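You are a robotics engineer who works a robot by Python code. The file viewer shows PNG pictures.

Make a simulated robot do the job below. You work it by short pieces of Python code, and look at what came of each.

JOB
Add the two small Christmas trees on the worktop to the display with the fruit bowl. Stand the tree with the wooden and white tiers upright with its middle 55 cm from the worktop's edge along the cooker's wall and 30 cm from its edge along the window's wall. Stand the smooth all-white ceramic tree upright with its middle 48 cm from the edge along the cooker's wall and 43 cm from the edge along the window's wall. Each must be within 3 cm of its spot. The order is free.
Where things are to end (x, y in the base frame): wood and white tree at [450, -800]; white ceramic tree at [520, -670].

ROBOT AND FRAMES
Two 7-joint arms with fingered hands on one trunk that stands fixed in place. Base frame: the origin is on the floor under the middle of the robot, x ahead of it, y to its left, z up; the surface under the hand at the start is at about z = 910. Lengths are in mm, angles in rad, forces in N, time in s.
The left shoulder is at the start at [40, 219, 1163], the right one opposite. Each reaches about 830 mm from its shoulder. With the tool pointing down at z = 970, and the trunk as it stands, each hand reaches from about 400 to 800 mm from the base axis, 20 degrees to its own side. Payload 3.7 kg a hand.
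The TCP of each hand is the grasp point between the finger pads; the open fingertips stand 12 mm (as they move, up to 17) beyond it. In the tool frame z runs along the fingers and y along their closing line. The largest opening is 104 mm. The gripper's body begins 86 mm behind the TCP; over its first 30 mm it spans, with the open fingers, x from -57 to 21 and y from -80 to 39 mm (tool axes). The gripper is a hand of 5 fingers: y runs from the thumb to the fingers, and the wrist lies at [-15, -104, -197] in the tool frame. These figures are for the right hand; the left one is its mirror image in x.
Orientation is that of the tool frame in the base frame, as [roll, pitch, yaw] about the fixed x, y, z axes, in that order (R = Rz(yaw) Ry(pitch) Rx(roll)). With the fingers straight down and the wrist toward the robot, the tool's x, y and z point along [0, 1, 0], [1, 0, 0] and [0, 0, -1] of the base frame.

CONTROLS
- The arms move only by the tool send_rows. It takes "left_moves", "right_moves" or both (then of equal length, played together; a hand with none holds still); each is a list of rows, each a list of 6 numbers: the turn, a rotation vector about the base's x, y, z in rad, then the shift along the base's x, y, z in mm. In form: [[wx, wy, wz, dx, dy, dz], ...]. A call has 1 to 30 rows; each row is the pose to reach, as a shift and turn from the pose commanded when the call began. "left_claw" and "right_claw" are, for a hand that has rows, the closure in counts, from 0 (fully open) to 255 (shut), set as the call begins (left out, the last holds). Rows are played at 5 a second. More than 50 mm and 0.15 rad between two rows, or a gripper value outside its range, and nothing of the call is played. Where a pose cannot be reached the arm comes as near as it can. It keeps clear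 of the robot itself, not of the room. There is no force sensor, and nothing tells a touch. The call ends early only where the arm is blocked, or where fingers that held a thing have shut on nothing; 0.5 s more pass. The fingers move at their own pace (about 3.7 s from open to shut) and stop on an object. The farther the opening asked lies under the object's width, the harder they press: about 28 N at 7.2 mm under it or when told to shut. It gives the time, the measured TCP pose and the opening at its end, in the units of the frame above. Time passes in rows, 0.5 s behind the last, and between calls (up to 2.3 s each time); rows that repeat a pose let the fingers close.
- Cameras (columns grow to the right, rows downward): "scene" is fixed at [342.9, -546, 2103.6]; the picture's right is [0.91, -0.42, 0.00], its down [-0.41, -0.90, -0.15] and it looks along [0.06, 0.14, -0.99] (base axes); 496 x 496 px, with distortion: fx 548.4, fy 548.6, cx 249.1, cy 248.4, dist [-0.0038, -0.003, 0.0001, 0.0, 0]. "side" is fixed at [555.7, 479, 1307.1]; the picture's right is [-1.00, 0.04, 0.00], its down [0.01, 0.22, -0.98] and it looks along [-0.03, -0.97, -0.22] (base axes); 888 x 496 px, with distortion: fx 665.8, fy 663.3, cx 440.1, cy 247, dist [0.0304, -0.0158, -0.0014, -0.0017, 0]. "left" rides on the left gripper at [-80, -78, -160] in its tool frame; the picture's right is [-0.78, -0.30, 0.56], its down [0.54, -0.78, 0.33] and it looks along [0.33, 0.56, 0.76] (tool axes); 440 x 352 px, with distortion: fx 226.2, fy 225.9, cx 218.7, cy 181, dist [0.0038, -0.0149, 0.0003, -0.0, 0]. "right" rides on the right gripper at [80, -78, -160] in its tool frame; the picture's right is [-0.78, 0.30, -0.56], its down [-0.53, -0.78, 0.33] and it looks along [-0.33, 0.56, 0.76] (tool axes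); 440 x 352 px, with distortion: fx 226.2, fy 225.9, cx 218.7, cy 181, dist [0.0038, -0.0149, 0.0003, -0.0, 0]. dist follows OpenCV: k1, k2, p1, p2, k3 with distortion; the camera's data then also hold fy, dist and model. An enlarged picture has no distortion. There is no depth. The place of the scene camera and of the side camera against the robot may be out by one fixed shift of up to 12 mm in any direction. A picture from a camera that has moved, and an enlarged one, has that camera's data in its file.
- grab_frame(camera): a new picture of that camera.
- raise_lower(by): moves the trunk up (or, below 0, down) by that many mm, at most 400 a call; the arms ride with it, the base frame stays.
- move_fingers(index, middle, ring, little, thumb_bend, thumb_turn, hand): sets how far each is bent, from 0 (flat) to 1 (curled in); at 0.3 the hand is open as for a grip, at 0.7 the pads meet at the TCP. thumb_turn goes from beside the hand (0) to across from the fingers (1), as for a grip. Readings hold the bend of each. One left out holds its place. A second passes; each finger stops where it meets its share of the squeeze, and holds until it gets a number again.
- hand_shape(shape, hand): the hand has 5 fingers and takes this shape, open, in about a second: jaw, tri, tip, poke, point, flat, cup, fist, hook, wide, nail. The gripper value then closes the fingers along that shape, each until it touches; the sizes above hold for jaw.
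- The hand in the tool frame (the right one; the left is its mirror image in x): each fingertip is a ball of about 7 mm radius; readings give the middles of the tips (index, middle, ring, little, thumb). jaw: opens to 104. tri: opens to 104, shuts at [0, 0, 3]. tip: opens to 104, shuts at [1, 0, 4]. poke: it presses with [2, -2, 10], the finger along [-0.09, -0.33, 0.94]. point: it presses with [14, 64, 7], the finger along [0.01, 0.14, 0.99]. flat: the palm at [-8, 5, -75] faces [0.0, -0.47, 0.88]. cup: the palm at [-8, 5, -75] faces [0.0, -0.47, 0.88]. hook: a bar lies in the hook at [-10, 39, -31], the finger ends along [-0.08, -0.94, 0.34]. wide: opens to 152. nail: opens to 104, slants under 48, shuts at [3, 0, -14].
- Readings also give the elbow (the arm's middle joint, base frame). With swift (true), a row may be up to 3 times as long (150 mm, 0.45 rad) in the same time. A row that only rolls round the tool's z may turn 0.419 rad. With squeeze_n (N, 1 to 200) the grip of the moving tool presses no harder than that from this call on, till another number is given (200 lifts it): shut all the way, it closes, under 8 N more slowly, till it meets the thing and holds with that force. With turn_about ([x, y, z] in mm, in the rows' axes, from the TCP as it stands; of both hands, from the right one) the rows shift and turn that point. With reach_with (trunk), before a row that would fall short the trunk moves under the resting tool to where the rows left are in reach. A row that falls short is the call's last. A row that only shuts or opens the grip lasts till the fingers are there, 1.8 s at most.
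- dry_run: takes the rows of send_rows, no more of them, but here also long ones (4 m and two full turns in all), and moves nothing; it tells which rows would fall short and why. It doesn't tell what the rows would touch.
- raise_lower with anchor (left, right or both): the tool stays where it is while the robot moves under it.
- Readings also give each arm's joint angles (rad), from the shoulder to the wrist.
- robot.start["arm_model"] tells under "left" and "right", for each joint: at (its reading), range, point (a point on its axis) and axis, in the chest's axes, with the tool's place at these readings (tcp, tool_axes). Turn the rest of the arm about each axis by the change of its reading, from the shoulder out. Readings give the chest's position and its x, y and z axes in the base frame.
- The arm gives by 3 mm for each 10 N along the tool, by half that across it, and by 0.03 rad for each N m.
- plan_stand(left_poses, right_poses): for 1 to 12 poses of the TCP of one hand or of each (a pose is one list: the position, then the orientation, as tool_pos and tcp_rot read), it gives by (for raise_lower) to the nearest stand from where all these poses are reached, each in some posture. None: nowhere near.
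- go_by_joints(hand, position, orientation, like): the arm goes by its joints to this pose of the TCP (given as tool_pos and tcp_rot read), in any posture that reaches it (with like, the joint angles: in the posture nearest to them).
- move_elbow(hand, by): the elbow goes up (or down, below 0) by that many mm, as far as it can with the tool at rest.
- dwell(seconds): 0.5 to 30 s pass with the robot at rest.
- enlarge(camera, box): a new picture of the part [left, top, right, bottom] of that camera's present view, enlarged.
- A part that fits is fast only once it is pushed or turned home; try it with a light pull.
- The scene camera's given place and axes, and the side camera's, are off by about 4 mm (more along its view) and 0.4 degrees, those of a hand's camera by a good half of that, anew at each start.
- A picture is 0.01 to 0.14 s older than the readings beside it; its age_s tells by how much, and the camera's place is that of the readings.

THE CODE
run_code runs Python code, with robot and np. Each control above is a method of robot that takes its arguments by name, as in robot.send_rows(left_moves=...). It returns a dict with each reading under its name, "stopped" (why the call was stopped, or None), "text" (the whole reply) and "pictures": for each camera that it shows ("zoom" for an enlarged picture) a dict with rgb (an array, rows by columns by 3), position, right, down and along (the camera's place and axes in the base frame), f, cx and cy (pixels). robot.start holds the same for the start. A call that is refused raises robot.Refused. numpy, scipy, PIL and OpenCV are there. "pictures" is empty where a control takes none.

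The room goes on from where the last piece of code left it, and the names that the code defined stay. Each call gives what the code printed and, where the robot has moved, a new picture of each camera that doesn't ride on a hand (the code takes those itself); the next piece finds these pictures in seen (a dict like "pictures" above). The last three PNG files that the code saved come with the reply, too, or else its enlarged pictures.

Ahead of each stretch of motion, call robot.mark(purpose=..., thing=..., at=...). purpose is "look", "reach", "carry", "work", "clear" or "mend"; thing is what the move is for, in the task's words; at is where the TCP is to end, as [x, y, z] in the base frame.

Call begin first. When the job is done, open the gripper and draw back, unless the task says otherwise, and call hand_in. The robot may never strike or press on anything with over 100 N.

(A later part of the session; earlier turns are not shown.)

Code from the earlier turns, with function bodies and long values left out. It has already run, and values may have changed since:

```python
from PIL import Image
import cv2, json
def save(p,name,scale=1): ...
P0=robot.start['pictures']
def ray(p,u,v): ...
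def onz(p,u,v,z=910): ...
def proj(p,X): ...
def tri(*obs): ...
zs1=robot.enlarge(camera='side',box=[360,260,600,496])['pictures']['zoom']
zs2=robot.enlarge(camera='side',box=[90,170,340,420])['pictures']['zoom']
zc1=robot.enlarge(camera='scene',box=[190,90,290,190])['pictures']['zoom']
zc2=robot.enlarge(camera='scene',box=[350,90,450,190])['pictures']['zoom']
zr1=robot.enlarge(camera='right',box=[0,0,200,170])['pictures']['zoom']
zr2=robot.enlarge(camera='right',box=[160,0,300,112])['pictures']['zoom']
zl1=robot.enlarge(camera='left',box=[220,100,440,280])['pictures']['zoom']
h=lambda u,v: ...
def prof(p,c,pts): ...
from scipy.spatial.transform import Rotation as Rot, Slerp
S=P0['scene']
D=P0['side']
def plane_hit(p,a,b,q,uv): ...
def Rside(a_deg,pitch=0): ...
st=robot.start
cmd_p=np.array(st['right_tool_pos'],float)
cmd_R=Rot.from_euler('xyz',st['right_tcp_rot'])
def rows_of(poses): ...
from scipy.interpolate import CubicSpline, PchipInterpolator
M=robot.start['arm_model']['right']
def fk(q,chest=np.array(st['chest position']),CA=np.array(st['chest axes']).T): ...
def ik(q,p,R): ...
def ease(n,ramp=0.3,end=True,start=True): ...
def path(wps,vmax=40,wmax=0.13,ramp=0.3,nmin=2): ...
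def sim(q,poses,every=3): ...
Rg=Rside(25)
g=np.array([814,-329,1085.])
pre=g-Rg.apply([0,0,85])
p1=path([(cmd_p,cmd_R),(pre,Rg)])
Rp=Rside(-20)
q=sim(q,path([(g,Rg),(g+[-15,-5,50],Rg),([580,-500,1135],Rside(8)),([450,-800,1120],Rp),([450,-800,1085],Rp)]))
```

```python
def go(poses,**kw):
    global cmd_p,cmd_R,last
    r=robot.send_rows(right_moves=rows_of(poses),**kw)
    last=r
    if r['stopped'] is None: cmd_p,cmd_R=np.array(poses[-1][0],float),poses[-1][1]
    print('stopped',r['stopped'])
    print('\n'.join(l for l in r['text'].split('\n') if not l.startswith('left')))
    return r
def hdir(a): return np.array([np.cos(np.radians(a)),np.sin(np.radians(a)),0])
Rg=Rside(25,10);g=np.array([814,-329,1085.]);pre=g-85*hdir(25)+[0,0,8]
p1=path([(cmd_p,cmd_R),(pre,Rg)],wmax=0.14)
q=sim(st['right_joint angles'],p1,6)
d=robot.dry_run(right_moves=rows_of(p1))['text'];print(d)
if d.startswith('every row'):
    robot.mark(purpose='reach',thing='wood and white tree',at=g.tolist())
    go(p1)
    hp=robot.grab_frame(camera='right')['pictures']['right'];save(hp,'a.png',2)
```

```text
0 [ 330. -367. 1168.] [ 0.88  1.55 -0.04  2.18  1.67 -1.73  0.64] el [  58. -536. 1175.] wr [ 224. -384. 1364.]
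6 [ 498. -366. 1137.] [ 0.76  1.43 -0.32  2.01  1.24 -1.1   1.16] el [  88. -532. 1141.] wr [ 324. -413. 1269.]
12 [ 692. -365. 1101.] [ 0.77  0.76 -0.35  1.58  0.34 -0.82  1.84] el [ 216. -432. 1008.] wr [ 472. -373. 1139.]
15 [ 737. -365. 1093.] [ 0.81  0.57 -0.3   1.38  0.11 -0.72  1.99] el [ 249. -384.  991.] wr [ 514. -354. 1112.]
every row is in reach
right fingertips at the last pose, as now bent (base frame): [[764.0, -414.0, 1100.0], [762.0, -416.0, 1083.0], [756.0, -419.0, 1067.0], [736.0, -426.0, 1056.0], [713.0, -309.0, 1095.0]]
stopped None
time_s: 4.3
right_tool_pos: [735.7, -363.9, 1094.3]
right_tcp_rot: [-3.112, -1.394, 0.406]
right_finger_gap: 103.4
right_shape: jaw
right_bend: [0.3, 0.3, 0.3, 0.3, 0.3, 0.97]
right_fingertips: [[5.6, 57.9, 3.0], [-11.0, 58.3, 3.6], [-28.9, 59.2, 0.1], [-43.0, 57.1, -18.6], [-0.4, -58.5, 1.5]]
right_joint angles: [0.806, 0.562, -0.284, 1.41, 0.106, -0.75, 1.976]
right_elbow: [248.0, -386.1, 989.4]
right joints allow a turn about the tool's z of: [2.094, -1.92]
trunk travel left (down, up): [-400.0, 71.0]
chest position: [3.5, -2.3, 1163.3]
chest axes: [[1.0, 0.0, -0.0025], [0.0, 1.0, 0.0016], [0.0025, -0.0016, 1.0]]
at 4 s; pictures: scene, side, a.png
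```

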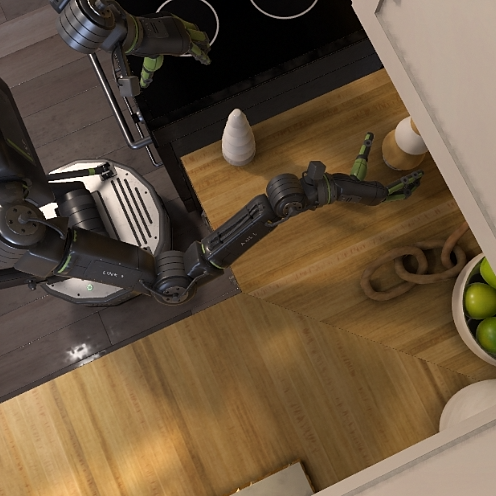

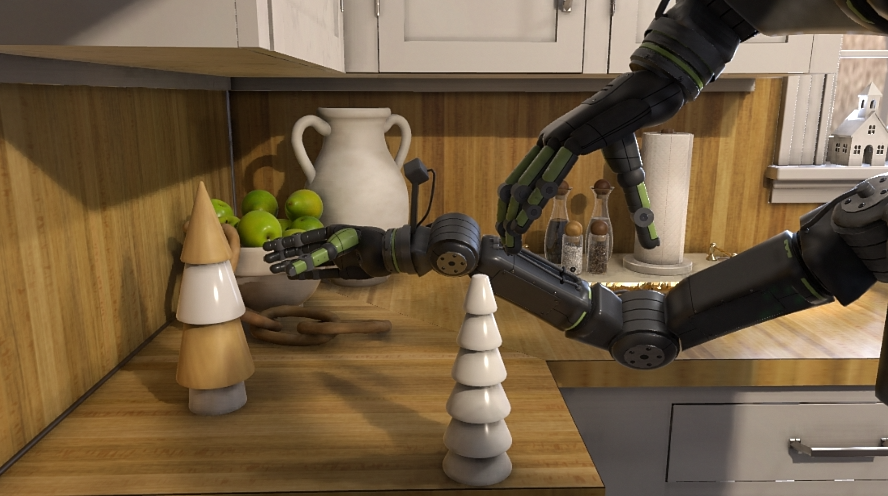

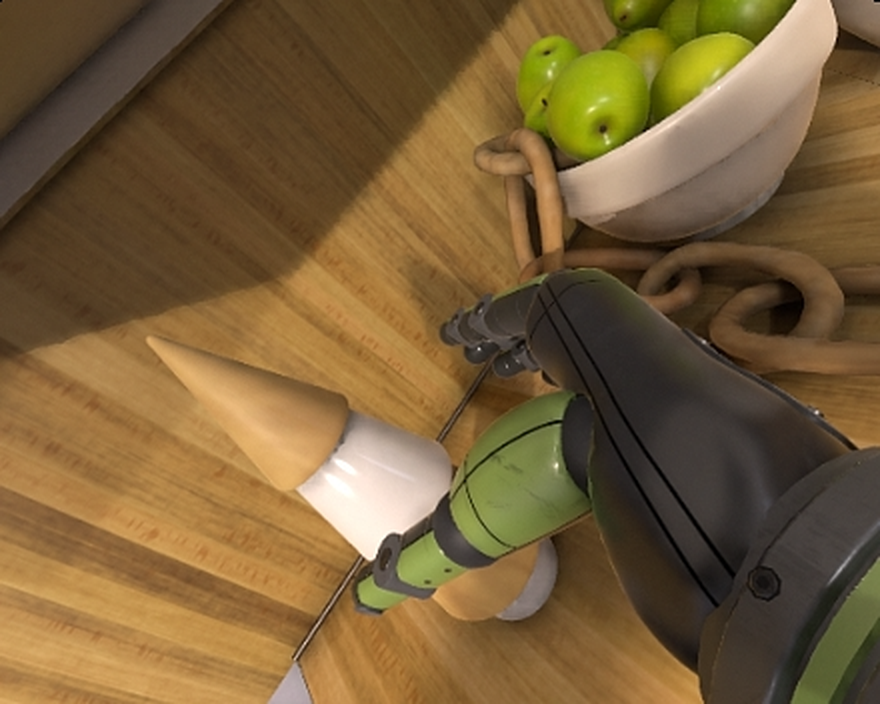

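```python
zr3=robot.enlarge(camera='right',box=[60,150,290,330])['pictures']['zoom']
zs3=robot.enlarge(camera='side',box=[160,170,400,340])['pictures']['zoom']
print('tip',tri((hp,*h(147,338)),(zs2,417,23)))
woodprof=[(1,35),(45,47.5),(127,41),(199,30.4),(294,1)]
whiteprof=[(8,37),(39,36.4),(75,34),(112,28.7),(148,23.3),(185,17.3),(218,8)]
def overlay(p,base,prof_,name,scale=2,R=Rot.identity(),extra=[]):
    im=np.array(Image.fromarray(p['rgb'].astype(np.uint8)).resize((p['rgb'].shape[1]*scale,p['rgb'].shape[0]*scale),Image.LANCZOS))
    th=np.linspace(0,2*np.pi,48)
    for z,r in prof_:
        X=R.apply(np.c_[r*np.cos(th),r*np.sin(th),z+0*th])+base
        for u,v in proj(p,X): cv2.circle(im,(int(round((u+.5)*scale-.5)),int(round((v+.5)*scale-.5))),1,(255,0,0),-1)
    for X in extra:
        u,v=proj(p,X)[0];cv2.circle(im,(int(round((u+.5)*scale-.5)),int(round((v+.5)*scale-.5))),3,(0,255,255),-1)
    Image.fromarray(im).save(name)
def tips(r): return Rot.from_euler('xyz',r['right_tcp_rot']).apply(r['right_fingertips'])+r['right_tool_pos']
overlay(zr3,[814,-329,910],woodprof,'a.png',2,extra=tips(last))
overlay(zs3,[814,-329,910],woodprof,'b.png',2,extra=tips(last))
```

```text
tip (array([ 813.158, -333.193, 1204.113]), [2.9519294911365566, 2.951929491136791])
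at 4 s; pictures: a.png, b.png
```

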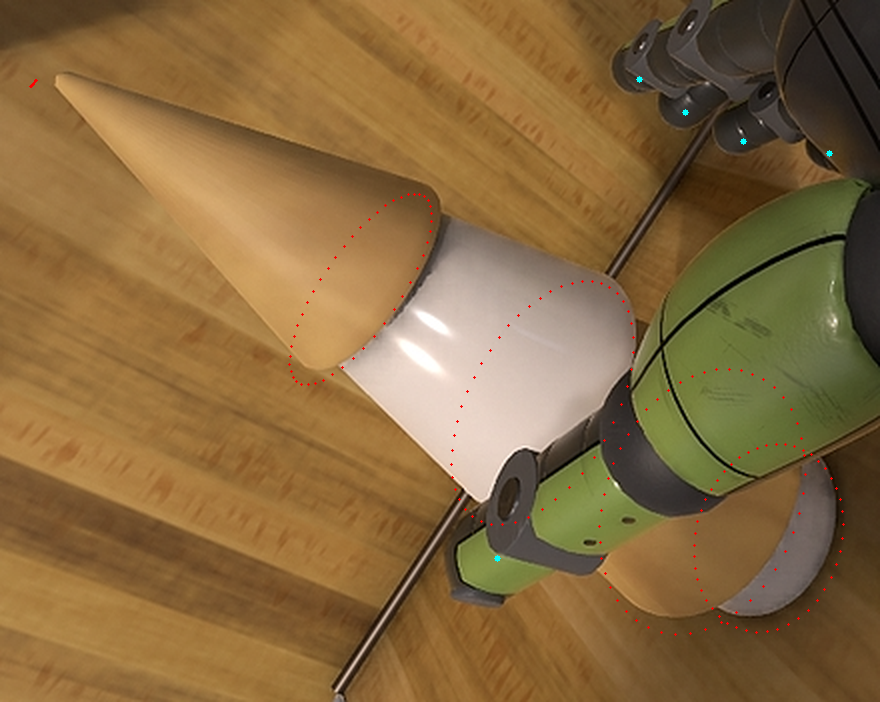

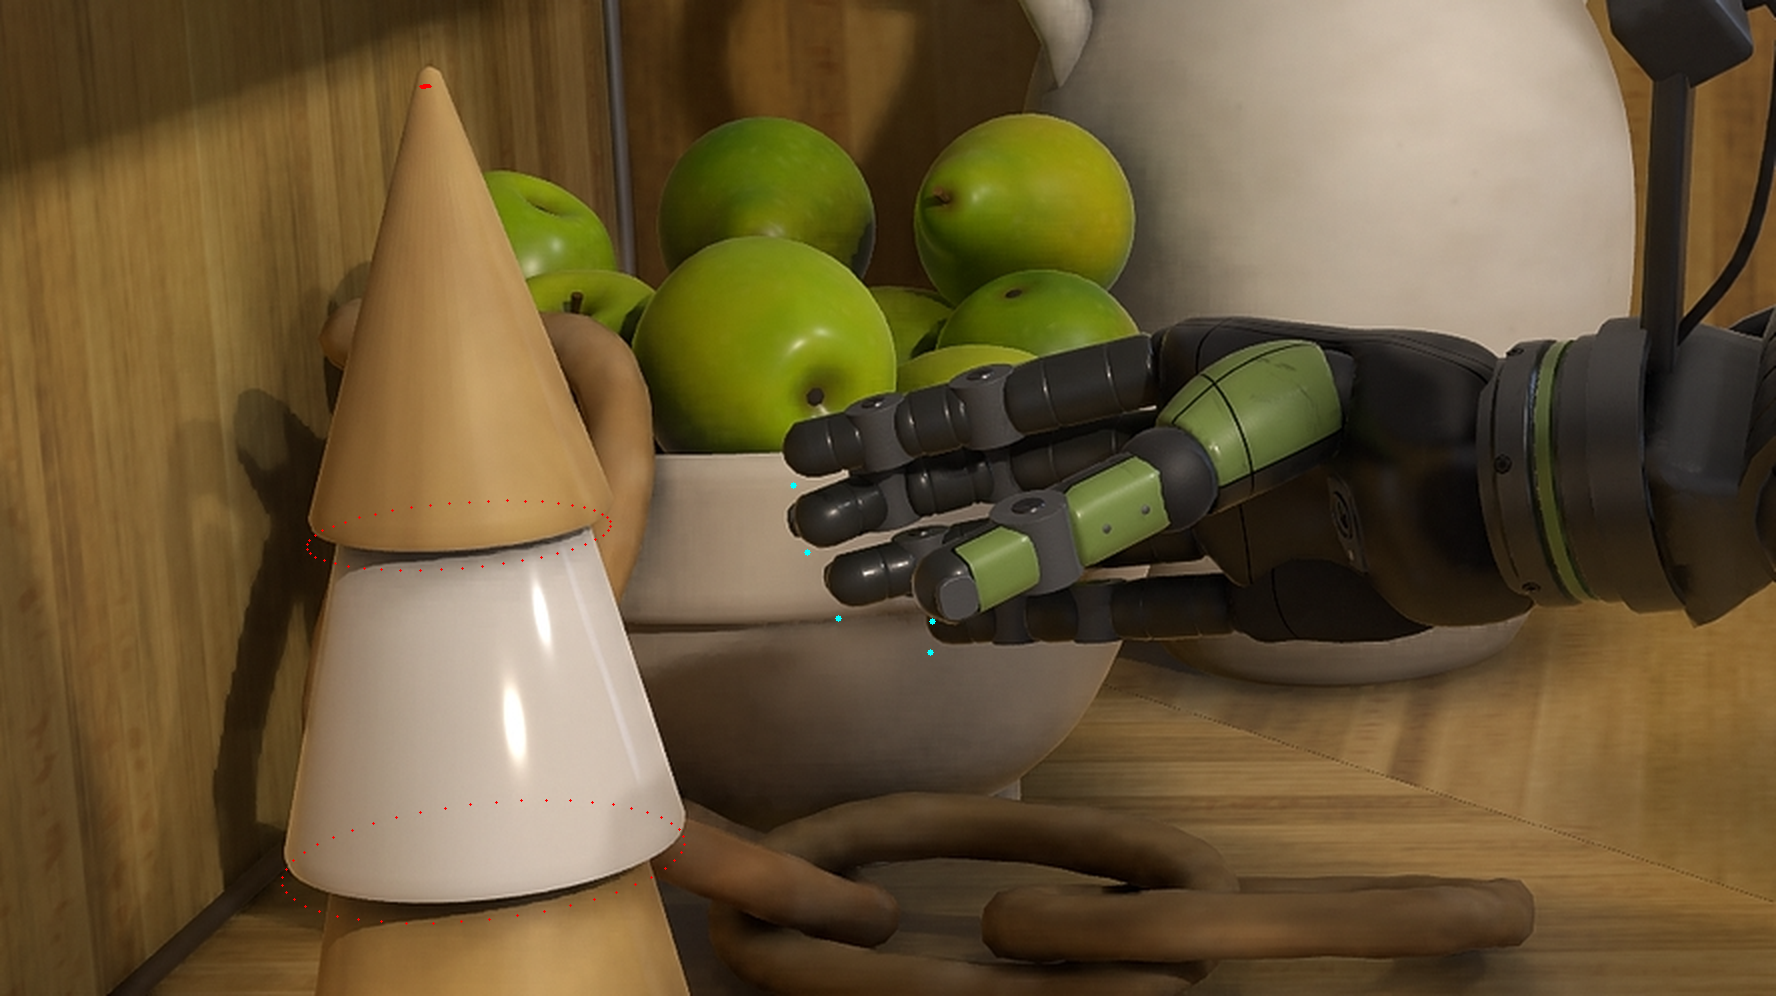

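```python
o,r=ray(zr3,*h(59,77));print(o+r*(818-o[0])/r[0])
woodprof=[(1,35),(43,47.5),(123,41),(196,30.4),(290,1)]
overlay(zr3,[818,-332,910],woodprof,'a.png',2)
overlay(zr2,[818,-332,910],woodprof,'b.png',2)
W=np.array([818,-332,910.])
g=W+[0,0,173]+3*hdir(25)
q=sim(last['right_joint angles'],path([(cmd_p,cmd_R),(g,Rg)],vmax=25))
for az in (-10,-20,-30):
    print(az)
    Rp=Rside(az,10)
    sim(q,path([(g,Rg),(g+[-15,-5,50],Rg),([590,-520,1145],Rside(5,10)),([450,-800,1120],Rp),([450,-800,1083],Rp)]))
```

```text
[ 818.    -332.921 1200.729]
0 [ 747. -361. 1092.] [ 0.83  0.53 -0.3   1.33  0.09 -0.7   1.97] el [ 257. -375.  993.] wr [ 525. -349. 1111.]
3 [ 810. -335. 1084.] [ 1.03  0.37 -0.35  0.95 -0.02 -0.54  1.97] el [ 305. -327. 1026.] wr [ 588. -324. 1104.]
4 [ 821. -331. 1083.] [ 1.07  0.34 -0.35  0.87 -0.04 -0.5   1.98] el [ 313. -319. 1034.] wr [ 598. -319. 1102.]
-10
0 [ 820. -331. 1087.] [ 1.07  0.35 -0.35  0.88 -0.03 -0.51  1.97] el [ 313. -320. 1035.] wr [ 597. -319. 1107.]
3 [ 795. -341. 1135.] [ 1.06  0.42 -0.35  1.08  0.07 -0.68  1.92] el [ 304. -343. 1037.] wr [ 572. -328. 1155.]
6 [ 708. -404. 1142.] [ 0.83  0.61 -0.23  1.51  0.05 -0.93  2.01] el [ 247. -396. 1000.] wr [ 489. -363. 1162.]
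9 [ 623. -482. 1145.] [ 0.59  0.79 -0.04  1.77  0.06 -1.06  2.09] el [ 181. -442.  987.] wr [ 413. -408. 1164.]
12 [ 555. -575. 1144.] [ 0.32  0.94  0.24  1.82  0.16 -1.03  2.11] el [ 116. -477.  995.] wr [ 356. -476. 1164.]
15 [ 503. -678. 1141.] [ 0.11  1.01  0.52  1.68  0.28 -0.88  2.02] el [  74. -492. 1005.] wr [ 314. -560. 1160.]
18 [ 460. -777. 1131.] [ 0.01  1.07  0.67  1.42  0.4  -0.7   1.89] el [  58. -502. 1022.] wr [ 281. -643. 1150.]
21 [ 450. -800. 1087.] [-0.01  1.02  0.67  1.33  0.39 -0.57  1.86] el [  55. -495. 1008.] wr [ 274. -663. 1107.]
22 [ 450. -800. 1083.] [-0.01  1.01  0.67  1.32  0.38 -0.57  1.86] el [  55. -494. 1006.] wr [ 274. -663. 1102.]
-20
0 [ 820. -331. 1087.] [ 1.07  0.35 -0.35  0.88 -0.03 -0.51  1.97] el [ 313. -320. 1035.] wr [ 597. -319. 1107.]
3 [ 795. -341. 1135.] [ 1.06  0.42 -0.35  1.08  0.07 -0.68  1.92] el [ 304. -343. 1037.] wr [ 572. -328. 1155.]
6 [ 708. -404. 1142.] [ 0.82  0.61 -0.23  1.51  0.07 -0.92  2.  ] el [ 246. -398. 1000.] wr [ 488. -365. 1162.]
9 [ 623. -482. 1145.] [ 0.58  0.79 -0.04  1.77  0.08 -1.05  2.08] el [ 179. -444.  988.] wr [ 412. -410. 1164.]
12 [ 555. -575. 1144.] [ 0.33  0.92  0.22  1.82  0.12 -1.06  2.13] el [ 120. -474.  993.] wr [ 358. -470. 1164.]
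15 [ 503. -678. 1141.] [ 0.17  0.98  0.46  1.7   0.13 -0.98  2.1 ] el [  87. -486.  999.] wr [ 326. -543. 1160.]
18 [ 460. -777. 1131.] [ 0.14  1.01  0.57  1.48  0.11 -0.85  2.07] el [  79. -493. 1009.] wr [ 305. -616. 1150.]
21 [ 450. -800. 1087.] [ 0.12  0.95  0.59  1.39  0.03 -0.74  2.1 ] el [  77. -483.  992.] wr [ 301. -635. 1107.]
22 [ 450. -800. 1083.] [ 0.11  0.94  0.59  1.39  0.02 -0.73  2.1 ] el [  77. -482.  990.] wr [ 301. -635. 1102.]
-30
0 [ 820. -331. 1087.] [ 1.07  0.35 -0.35  0.88 -0.03 -0.51  1.97] el [ 313. -320. 1035.] wr [ 597. -319. 1107.]
3 [ 795. -341. 1135.] [ 1.06  0.42 -0.35  1.08  0.07 -0.68  1.92] el [ 304. -343. 1037.] wr [ 572. -329. 1155.]
6 [ 708. -404. 1142.] [ 0.82  0.62 -0.23  1.51  0.08 -0.91  2.  ] el [ 245. -399. 1001.] wr [ 488. -367. 1162.]
9 [ 623. -482. 1145.] [ 0.58  0.8  -0.04  1.77  0.09 -1.05  2.08] el [ 178. -445.  989.] wr [ 411. -411. 1164.]
12 [ 555. -575. 1144.] [ 0.35  0.91  0.21  1.83  0.08 -1.08  2.14] el [ 124. -472.  992.] wr [ 361. -465. 1164.]
15 [ 503. -678. 1141.] [ 0.24  0.95  0.39  1.71  0.01 -1.07  2.16] el [ 100. -481.  995.] wr [ 338. -528. 1160.]
18 [ 460. -777. 1131.] [ 0.26  0.98  0.46  1.49 -0.12 -1.    2.21] el [ 101. -487. 1004.] wr [ 332. -594. 1150.]
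21 [ 450. -800. 1087.] [ 0.23  0.92  0.48  1.4  -0.23 -0.91  2.29] el [  99. -477.  989.] wr [ 332. -611. 1107.]
22 [ 450. -800. 1083.] [ 0.22  0.92  0.48  1.4  -0.23 -0.9   2.29] el [  98. -476.  987.] wr [ 332. -611. 1103.]
at 4 s; pictures: a.png, b.png
```

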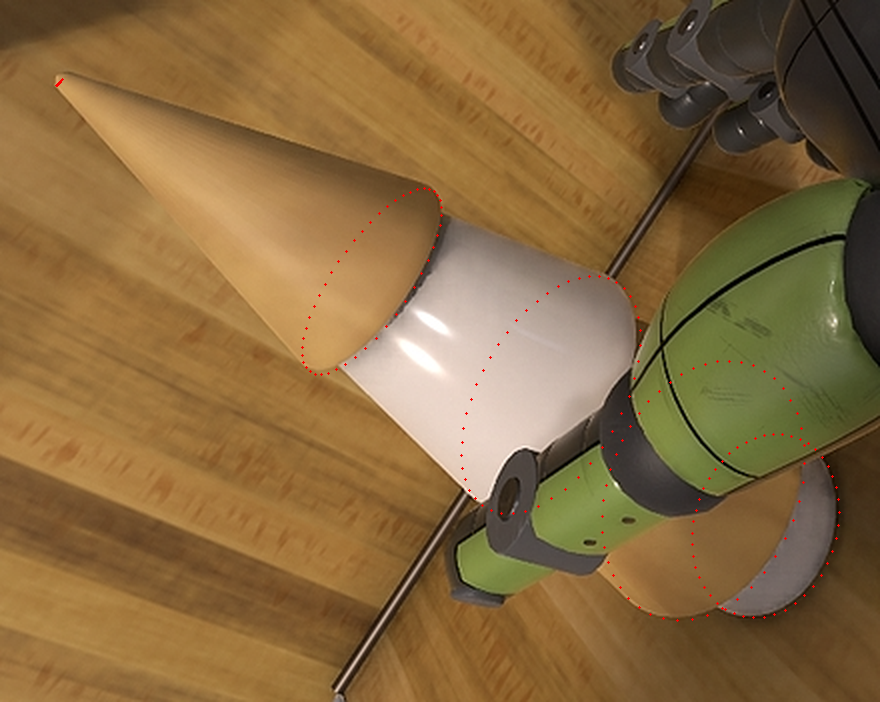

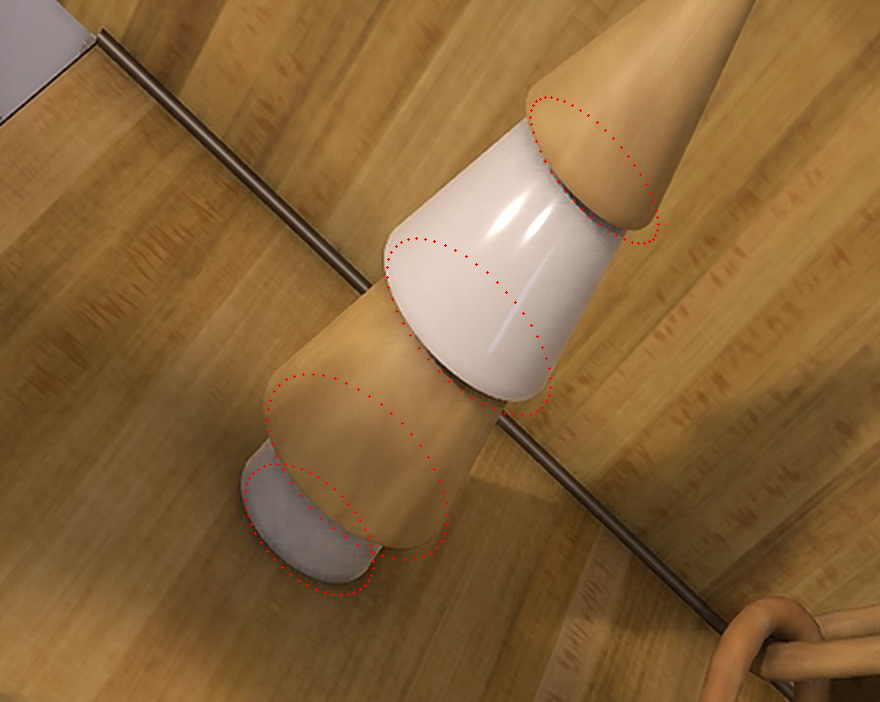

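```python
g=np.array([818,-332,1083.])+5*hdir(25)+[0.5,-1,0]
robot.mark(purpose='reach',thing='wood and white tree',at=g.tolist())
go(path([(cmd_p,cmd_R),(g,Rg)],vmax=25))
if last['stopped'] is None:
    go([(g,Rg)]*2,right_claw=255,squeeze_n=25)
hp=robot.grab_frame(camera='right')['pictures']['right']
zs4=robot.enlarge(camera='side',box=[90,170,340,420])['pictures']['zoom']
SB=np.array([-4,3,6.5])
overlay(hp,W,woodprof,'a.png',2);save(zs4,'b.png')
```

```text
stopped None
time_s: 5.8
right_tool_pos: [822.9, -330.0, 1085.5]
right_tcp_rot: [-3.112, -1.394, 0.408]
right_finger_gap: 103.4
right_shape: jaw
right_bend: [0.3, 0.3, 0.3, 0.3, 0.3, 0.97]
right_fingertips: [[5.6, 57.9, 3.0], [-11.0, 58.3, 3.6], [-28.9, 59.2, 0.1], [-43.0, 57.1, -18.6], [-0.4, -58.5, 1.5]]
right_joint angles: [1.066, 0.332, -0.328, 0.885, -0.037, -0.518, 1.951]
right_elbow: [315.6, -316.2, 1033.9]
right joints allow a turn about the tool's z of: [1.047, -0.873]
trunk travel left (down, up): [-400.0, 71.0]
chest position: [4.0, -1.8, 1163.3]
chest axes: [[1.0, 0.0, -0.003], [0.0, 1.0, 0.0012], [0.003, -0.0012, 1.0]]
stopped None
time_s: 8.7
right_tool_pos: [822.9, -329.9, 1085.9]
right_tcp_rot: [3.14, -1.393, 0.436]
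right_finger_gap: 45.5
right_shape: jaw
right_bend: [0.55, 0.51, 0.48, 0.49, 0.54, 0.99]
right_fingertips: [[5.5, 26.3, 4.1], [-11.6, 31.3, 4.2], [-28.2, 36.1, 0.1], [-42.7, 36.7, -12.0], [1.2, -34.1, 2.4]]
right_joint angles: [1.066, 0.332, -0.328, 0.885, -0.04, -0.518, 1.951]
right_elbow: [310.5, -318.7, 1033.1]
right joints allow a turn about the tool's z of: [1.047, -0.873]
trunk travel left (down, up): [-400.0, 71.0]
chest position: [3.9, -1.8, 1163.3]
chest axes: [[1.0, 0.0001, -0.0029], [-0.0001, 1.0, 0.0013], [0.0029, -0.0013, 1.0]]
at 9 s; pictures: scene, side, a.png, b.png
```

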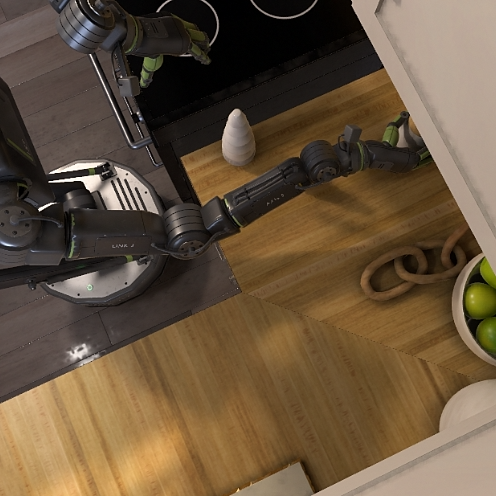

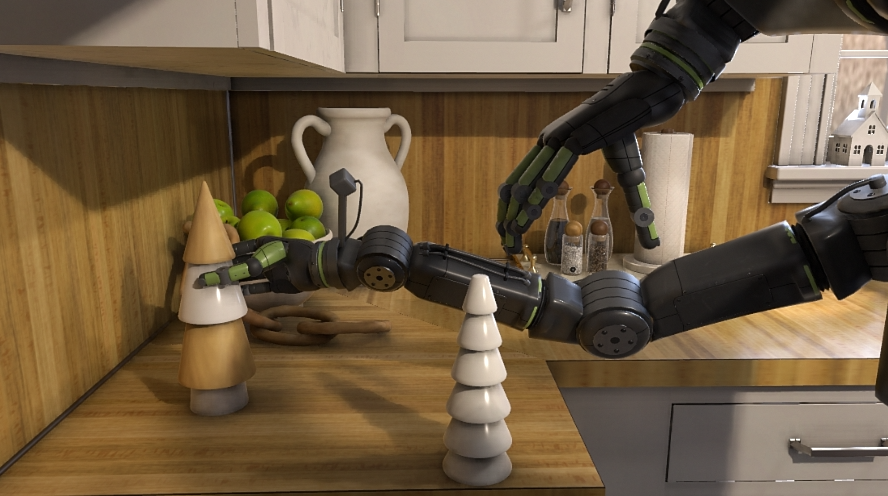

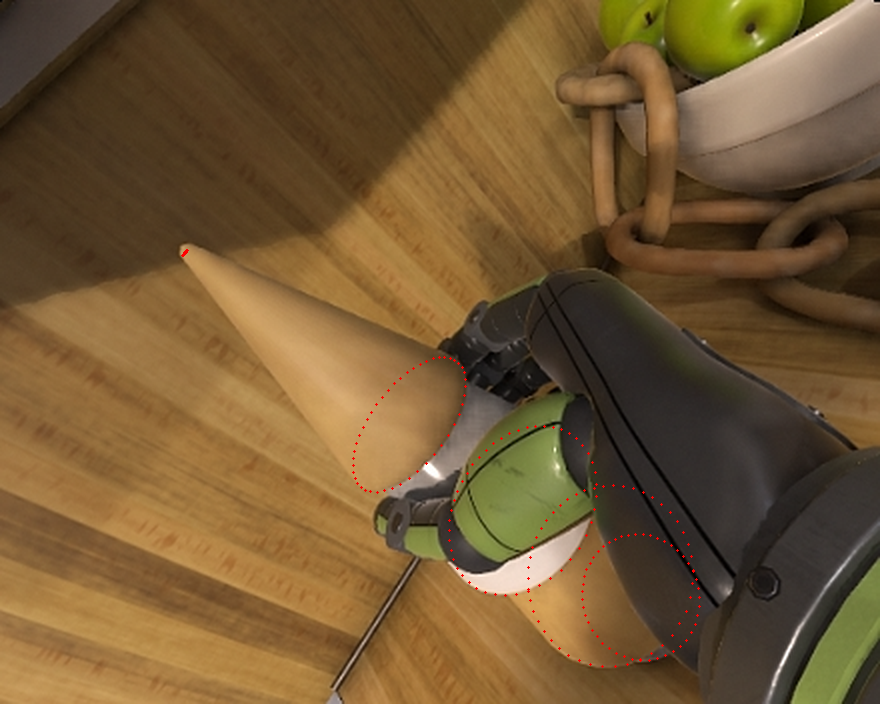

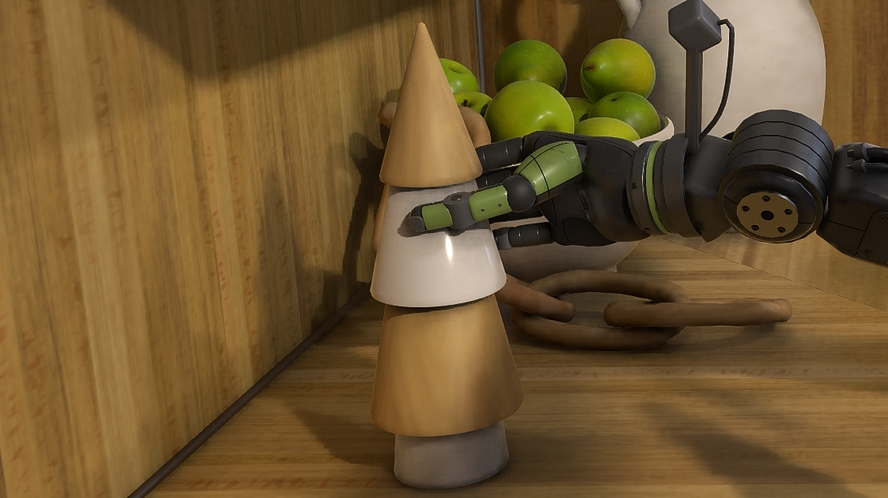

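```python
grasp_read=last;hp_g=hp
robot.mark(purpose='carry',thing='wood and white tree',at=[455,-802,1084])
up=g+[-25,-12,65]
go(path([(g,Rg),(g+[-2,-1,25],Rg),(up,Rg)],vmax=22))
hp=robot.grab_frame(camera='right')['pictures']['right']
def pose(r): return np.array(r['right_tool_pos'],float),Rot.from_euler('xyz',r['right_tcp_rot'])
p0,R0=pose(grasp_read);W=np.array([816,-333,910.]);relb=R0.inv().apply(W-p0)
p,R=pose(last);overlay(hp,p+R.apply(relb),woodprof,'a.png',2,R=R*R0.inv())
zs4=robot.enlarge(camera='side',box=[90,110,340,420])['pictures']['zoom'];save(zs4,'b.png')
```

```text
stopped None
time_s: 10.8
right_tool_pos: [796.9, -341.9, 1151.4]
right_tcp_rot: [-3.111, -1.395, 0.406]
right_finger_gap: 36.5
right_shape: jaw
right_bend: [0.6, 0.55, 0.5, 0.49, 0.55, 1.0]
right_fingertips: [[5.1, 21.0, 4.4], [-10.7, 25.6, 4.4], [-26.7, 33.7, 0.7], [-41.0, 37.3, -12.5], [-0.1, -29.8, 3.5]]
right_joint angles: [1.087, 0.422, -0.342, 1.096, 0.096, -0.721, 1.89]
right_elbow: [303.7, -344.2, 1046.6]
right joints allow a turn about the tool's z of: [1.222, -1.396]
trunk travel left (down, up): [-400.0, 71.0]
chest position: [4.0, -2.9, 1161.8]
chest axes: [[1.0, 0.0, -0.0037], [0.0, 1.0, 0.0018], [0.0037, -0.0018, 1.0]]
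at 11 s; pictures: scene, side, a.png, b.png
```

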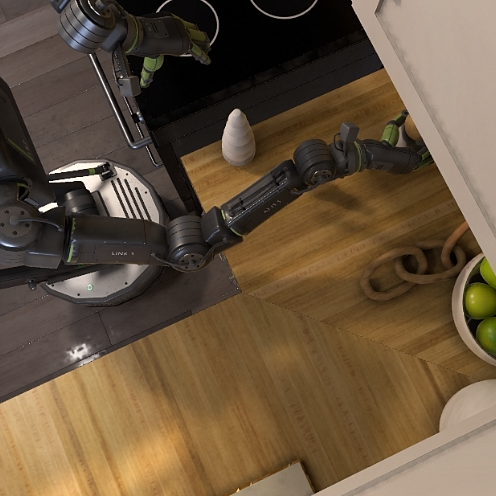

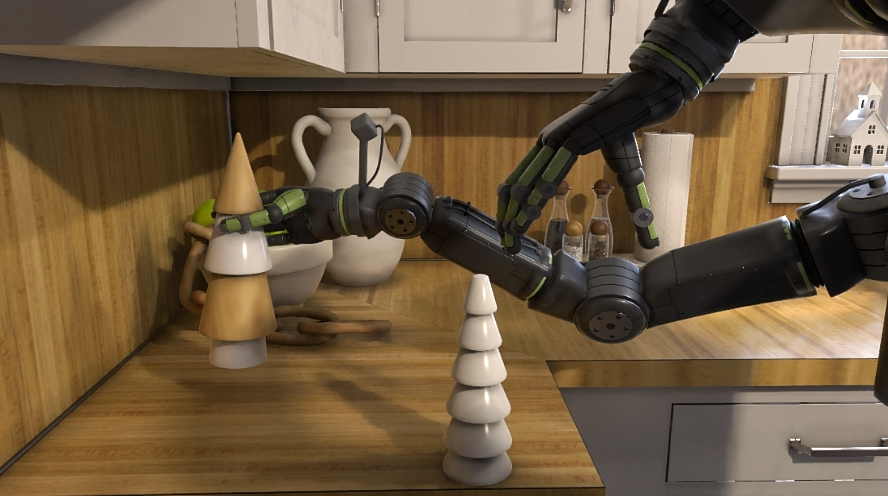

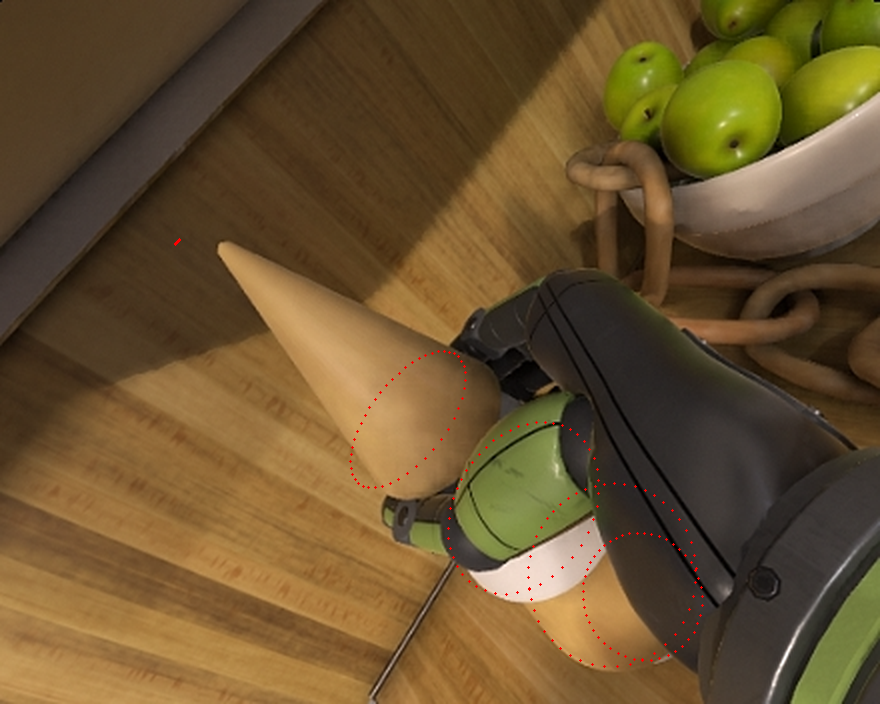

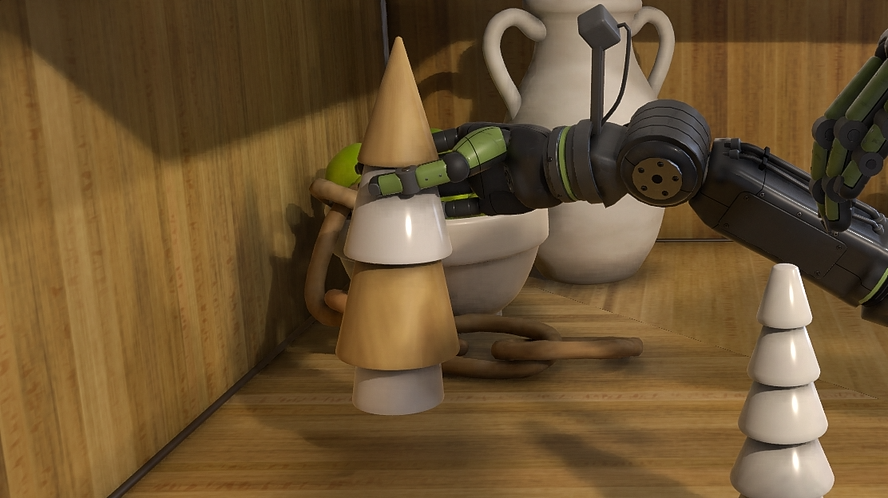

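```python
from scipy.optimize import least_squares
def adj(p,x):
    Rr=Rot.from_rotvec(x[3:6]);q=dict(p);q['position']=np.array(p['position'])+x[:3]
    for k in('right','down','along'):q[k]=Rr.apply(p[k])
    return q
pre_tips=Rot.from_euler('xyz',[-3.112,-1.394,0.406]).apply([[5.6,57.9,3.0],[-11.0,58.3,3.6],[-28.9,59.2,0.1],[-0.4,-58.5,1.5]])+[735.7,-363.9,1094.3]
def res(x):
    xs,xc=x[:6],x[6:12];oc=np.r_[x[12:14],910];ic=np.r_[x[14:16],910];wt=x[16:19]
    r=[x[:3]/8,x[3:6]/0.007,x[6:9]/8,x[9:12]/0.007]
    def ob(p,X,uv,s):
        o,d=ray(p,*uv);v=np.array(X)-o;r.append((v-d*(v@d))/s)
    ob(adj(zs2,xs),[818,-332.5,1200.7],(417,23),1)
    ob(adj(zs2,xs),[818,-332,1033],(434,287),1.5)
    ob(adj(zs2,xs),[818,-332,953],(444,406),1.5)
    ob(adj(zc2,xc),[818,-332,1033],(322,222),1.5);ob(adj(zc2,xc),[818,-332,953],(267,290),1.5)
    for X,uv in zip(pre_tips,[(810,449),(822,516),(854,581),(945,586)]):ob(adj(zs3,xs),X,h(*uv),2)
    ob(adj(zs1,xs),oc,(707,478),1);ob(adj(zs1,xs),ic,(583,212),1);ob(adj(zs1,xs),wt,(444,33),1)
    ob(adj(S,xc),oc,(180.5,157.5),1.5);ob(adj(S,xc),ic,(241.5,292.5),1.5);ob(adj(zc1,xc),wt,(232,108),1)
    ob(zr1,wt,h(465,77),2.5);ob(zl1,wt,h(316,120),2.5);ob(zr1,oc,h(68,633),3);ob(zl1,oc,h(531,650),3);ob(P0['right'],ic,h(373,500),3)
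    return np.concatenate(r)
sol=least_squares(res,np.r_[np.zeros(12),369,-128,369,-459,494,-169,1126],x_scale=np.r_[[1]*3,[.001]*3,[1]*3,[.001]*3,[1]*7],diff_step=None)
print(sol.x,sol.cost);XS,XC=sol.x[:6],sol.x[6:12]
zr4=robot.enlarge(camera='right',box=[90,100,370,350])['pictures']['zoom'];save(zr4,'a.png',2)
save(zs4,'b.png',2)
```

```text
[   4.358   -3.052   -5.359    0.003    0.       0.001    1.675   -2.592
   -5.563    0.       0.      -0.009  370.075 -128.273  367.049 -460.966
  497.184 -168.24  1124.485] 7.883933085867289
at 11 s; pictures: a.png, b.png
```

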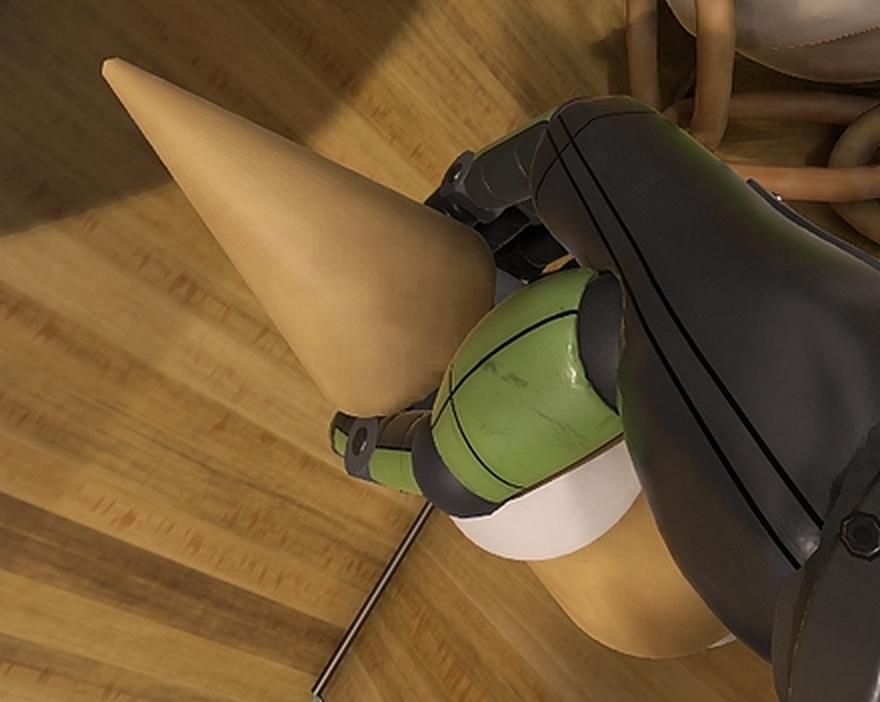

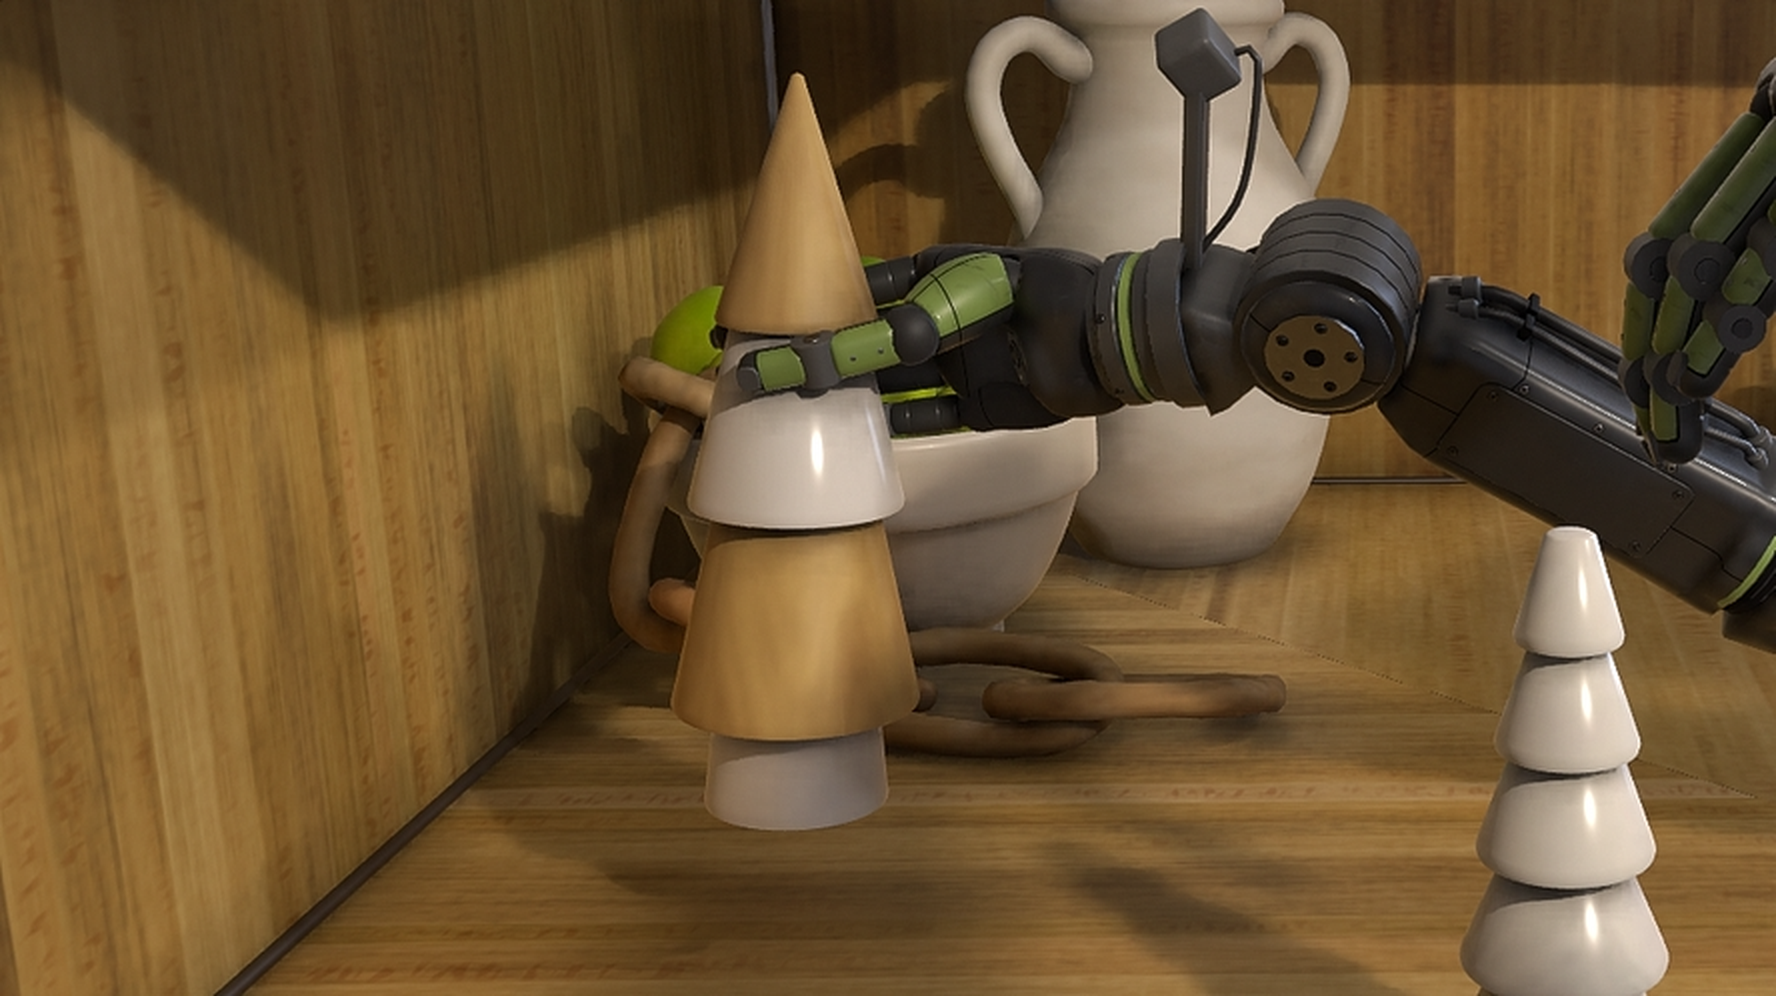

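```python
def fit_tree(obs,prof_,b0):
    # obs: (picture, ring index or 'tip', [(u,v)...])
    def rs(x):
        Rt=Rot.from_rotvec([x[3],x[4],0]);n=Rt.apply([0,0,1]);out=[]
        for p,k,uvs in obs:
            for uv in uvs:
                o,d=ray(p,*uv)
                if k=='tip':
                    v=x[:3]+n*prof_[-1][0]-o;out+=list(v-d*(v@d))
                else:
                    z,r=prof_[k];th=np.linspace(0,2*np.pi,721)
                    X=Rt.apply(np.c_[r*np.cos(th),r*np.sin(th),z+0*th])+x[:3]-o
                    dist=np.linalg.norm(X-np.outer(X@d,d),axis=1).min()
                    c=x[:3]+n*z;hit=o+d*((c-o)@n)/(d@n)
                    out.append(dist*np.sign(np.linalg.norm(hit-c)-r))
        return np.array(out)
    s=least_squares(rs,np.r_[b0,0.001,0.001],x_scale=[1,1,1,.01,.01],diff_step=None,loss='soft_l1')
    print('base',s.x[:3],'tilt deg',np.degrees(s.x[3:]),'rms',np.sqrt(np.mean(s.fun**2)))
    return s.x[:3],Rot.from_rotvec([s.x[3],s.x[4],0])
H=lambda L:[h(*a) for a in L]
sa=adj(zs4,XS)
obs=[(sa,'tip',H([(797,75)])),(sa,0,H([(705,800),(730,822),(790,830),(860,818),(888,793)])),(sa,1,H([(671,706),(700,730),(790,741),(880,727),(920,697)])),(sa,2,H([(687,502),(790,529),(904,502)])),
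(zr4,'tip',H([(106,64)])),(zr4,3,H([(370,416),(345,410),(494,270),(480,235)])),(zr4,2,H([(470,545),(530,560),(600,532)])),(zr4,1,H([(600,645),(650,657),(700,650)]))]
b,Rt=fit_tree(obs,woodprof,[790,-345,965])
p,R=pose(last);relb=R.inv().apply(b-p);reln=R.inv().apply(Rt.apply([0,0,1]));print(relb,reln)
overlay(zr4,b,woodprof,'a.png',2,R=Rt);overlay(sa,b,woodprof,'b.png',1,R=Rt)
```

```text
base [ 792.15  -342.322  967.288] tilt deg [ 1.666 -3.132] rms 0.7578232859376921
[-182.067   -0.639   27.772] [ 0.972 -0.002 -0.235]
at 11 s; pictures: a.png, b.png
```

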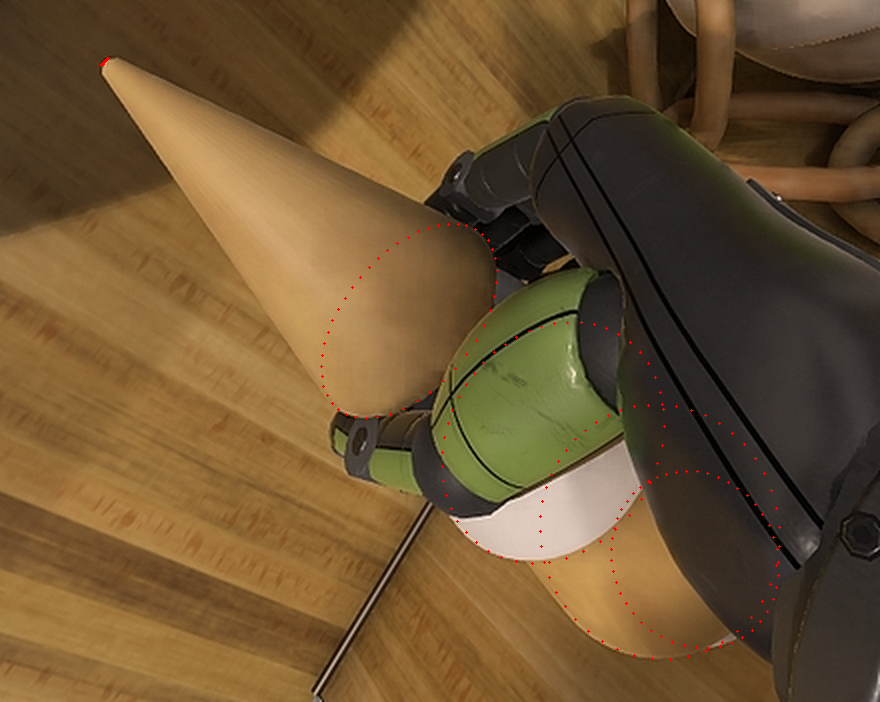

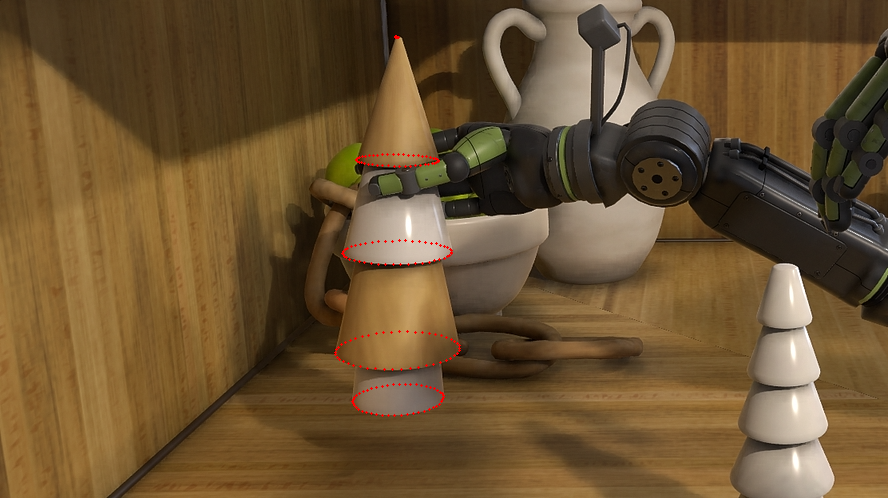

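```python
Rp=Rside(-12,13.6)
place=np.array([450,-800,910.])-Rp.apply(relb);print(place)
pc=path([(cmd_p,cmd_R),([700,-420,1170],Rside(18,11)),([590,-545,1172],Rside(7,12.5)),([480,-740,1150],Rside(-8,13.6)),(place+[0,0,25],Rp)],vmax=38)
sim(last['right_joint angles'],pc,2)
d=robot.dry_run(right_moves=rows_of(pc))['text'];print(d)
if d.startswith('every row'):
    robot.mark(purpose='carry',thing='wood and white tree',at=place.tolist())
    go(pc)
    zr5=robot.enlarge(camera='right',box=[90,100,370,350])['pictures']['zoom']
    zs5=adj(robot.enlarge(camera='side',box=[380,125,560,315])['pictures']['zoom'],XS)
    p,R=pose(last);Rrel=pose(grasp_read)[1]
    def tilt_of(n):
        a=np.cross([0,0,1],n);return Rot.from_rotvec(a/np.linalg.norm(a)*np.arcsin(np.linalg.norm(a)))
    b=p+R.apply(relb);Rt=tilt_of(R.apply(reln));print(b,np.degrees(Rt.as_rotvec()))
    overlay(zr5,b,woodprof,'a.png',2,R=Rt);overlay(zs5,b,woodprof,'b.png',2,R=Rt)
```

```text
[ 465.34  -803.914 1093.492]
0 [ 794. -346. 1149.] [ 1.08  0.43 -0.34  1.08  0.1  -0.7   1.89] el [ 306. -344. 1044.] wr [ 572. -333. 1169.]
2 [ 764. -367. 1158.] [ 1.01  0.5  -0.31  1.25  0.11 -0.81  1.9 ] el [ 289. -365. 1031.] wr [ 542. -347. 1179.]
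4 [ 715. -407. 1169.] [ 0.91  0.62 -0.24  1.46  0.14 -0.94  1.92] el [ 258. -399. 1019.] wr [ 495. -373. 1191.]
6 [ 661. -459. 1171.] [ 0.78  0.76 -0.13  1.63  0.19 -1.04  1.95] el [ 217. -434. 1012.] wr [ 444. -407. 1196.]
8 [ 611. -517. 1172.] [ 0.63  0.89  0.01  1.73  0.24 -1.07  1.98] el [ 174. -464. 1013.] wr [ 401. -446. 1199.]
10 [ 567. -578. 1171.] [ 0.46  0.99  0.18  1.74  0.3  -1.06  1.99] el [ 133. -486. 1019.] wr [ 364. -489. 1200.]
12 [ 526. -642. 1166.] [ 0.28  1.04  0.39  1.71  0.34 -1.02  1.96] el [ 100. -496. 1021.] wr [ 332. -535. 1196.]
14 [ 492. -708. 1156.] [ 0.17  1.05  0.54  1.6   0.36 -0.94  1.89] el [  82. -499. 1021.] wr [ 308. -585. 1188.]
16 [ 472. -768. 1139.] [ 0.16  1.07  0.59  1.43  0.37 -0.83  1.83] el [  79. -502. 1025.] wr [ 298. -632. 1171.]
18 [ 466. -800. 1121.] [ 0.17  1.07  0.57  1.31  0.37 -0.74  1.82] el [  81. -502. 1027.] wr [ 296. -658. 1153.]
19 [ 465. -804. 1118.] [ 0.18  1.08  0.57  1.29  0.37 -0.72  1.81] el [  82. -503. 1028.] wr [ 296. -661. 1150.]
every row is in reach
right fingertips at the last pose, as now bent (base frame): [[464.0, -824.0, 1125.0], [460.0, -828.0, 1109.0], [451.0, -834.0, 1094.0], [435.0, -834.0, 1082.0], [473.0, -774.0, 1120.0]]
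stopped None
time_s: 15.9
right_tool_pos: [464.8, -802.4, 1120.0]
right_tcp_rot: [-3.135, -1.333, -0.215]
right_finger_gap: 35.7
right_shape: jaw
right_bend: [0.6, 0.55, 0.5, 0.49, 0.55, 1.0]
right_fingertips: [[6.1, 20.1, 2.7], [-10.7, 25.6, 4.4], [-26.8, 32.1, 0.3], [-41.8, 35.2, -12.4], [-0.1, -29.8, 3.5]]
right_joint angles: [0.178, 1.061, 0.595, 1.33, 0.363, -0.761, 1.796]
right_elbow: [84.2, -503.2, 1022.3]
right joints allow a turn about the tool's z of: [1.571, -1.571]
trunk travel left (down, up): [-400.0, 71.0]
chest position: [2.3, -4.9, 1163.1]
chest axes: [[1.0, 0.0, -0.0018], [0.0, 1.0, 0.0037], [0.0018, -0.0037, 1.0]]
[ 449.439 -798.204  936.516] [-0.027  0.02   0.   ]
at 16 s; pictures: scene, side, a.png, b.png
```

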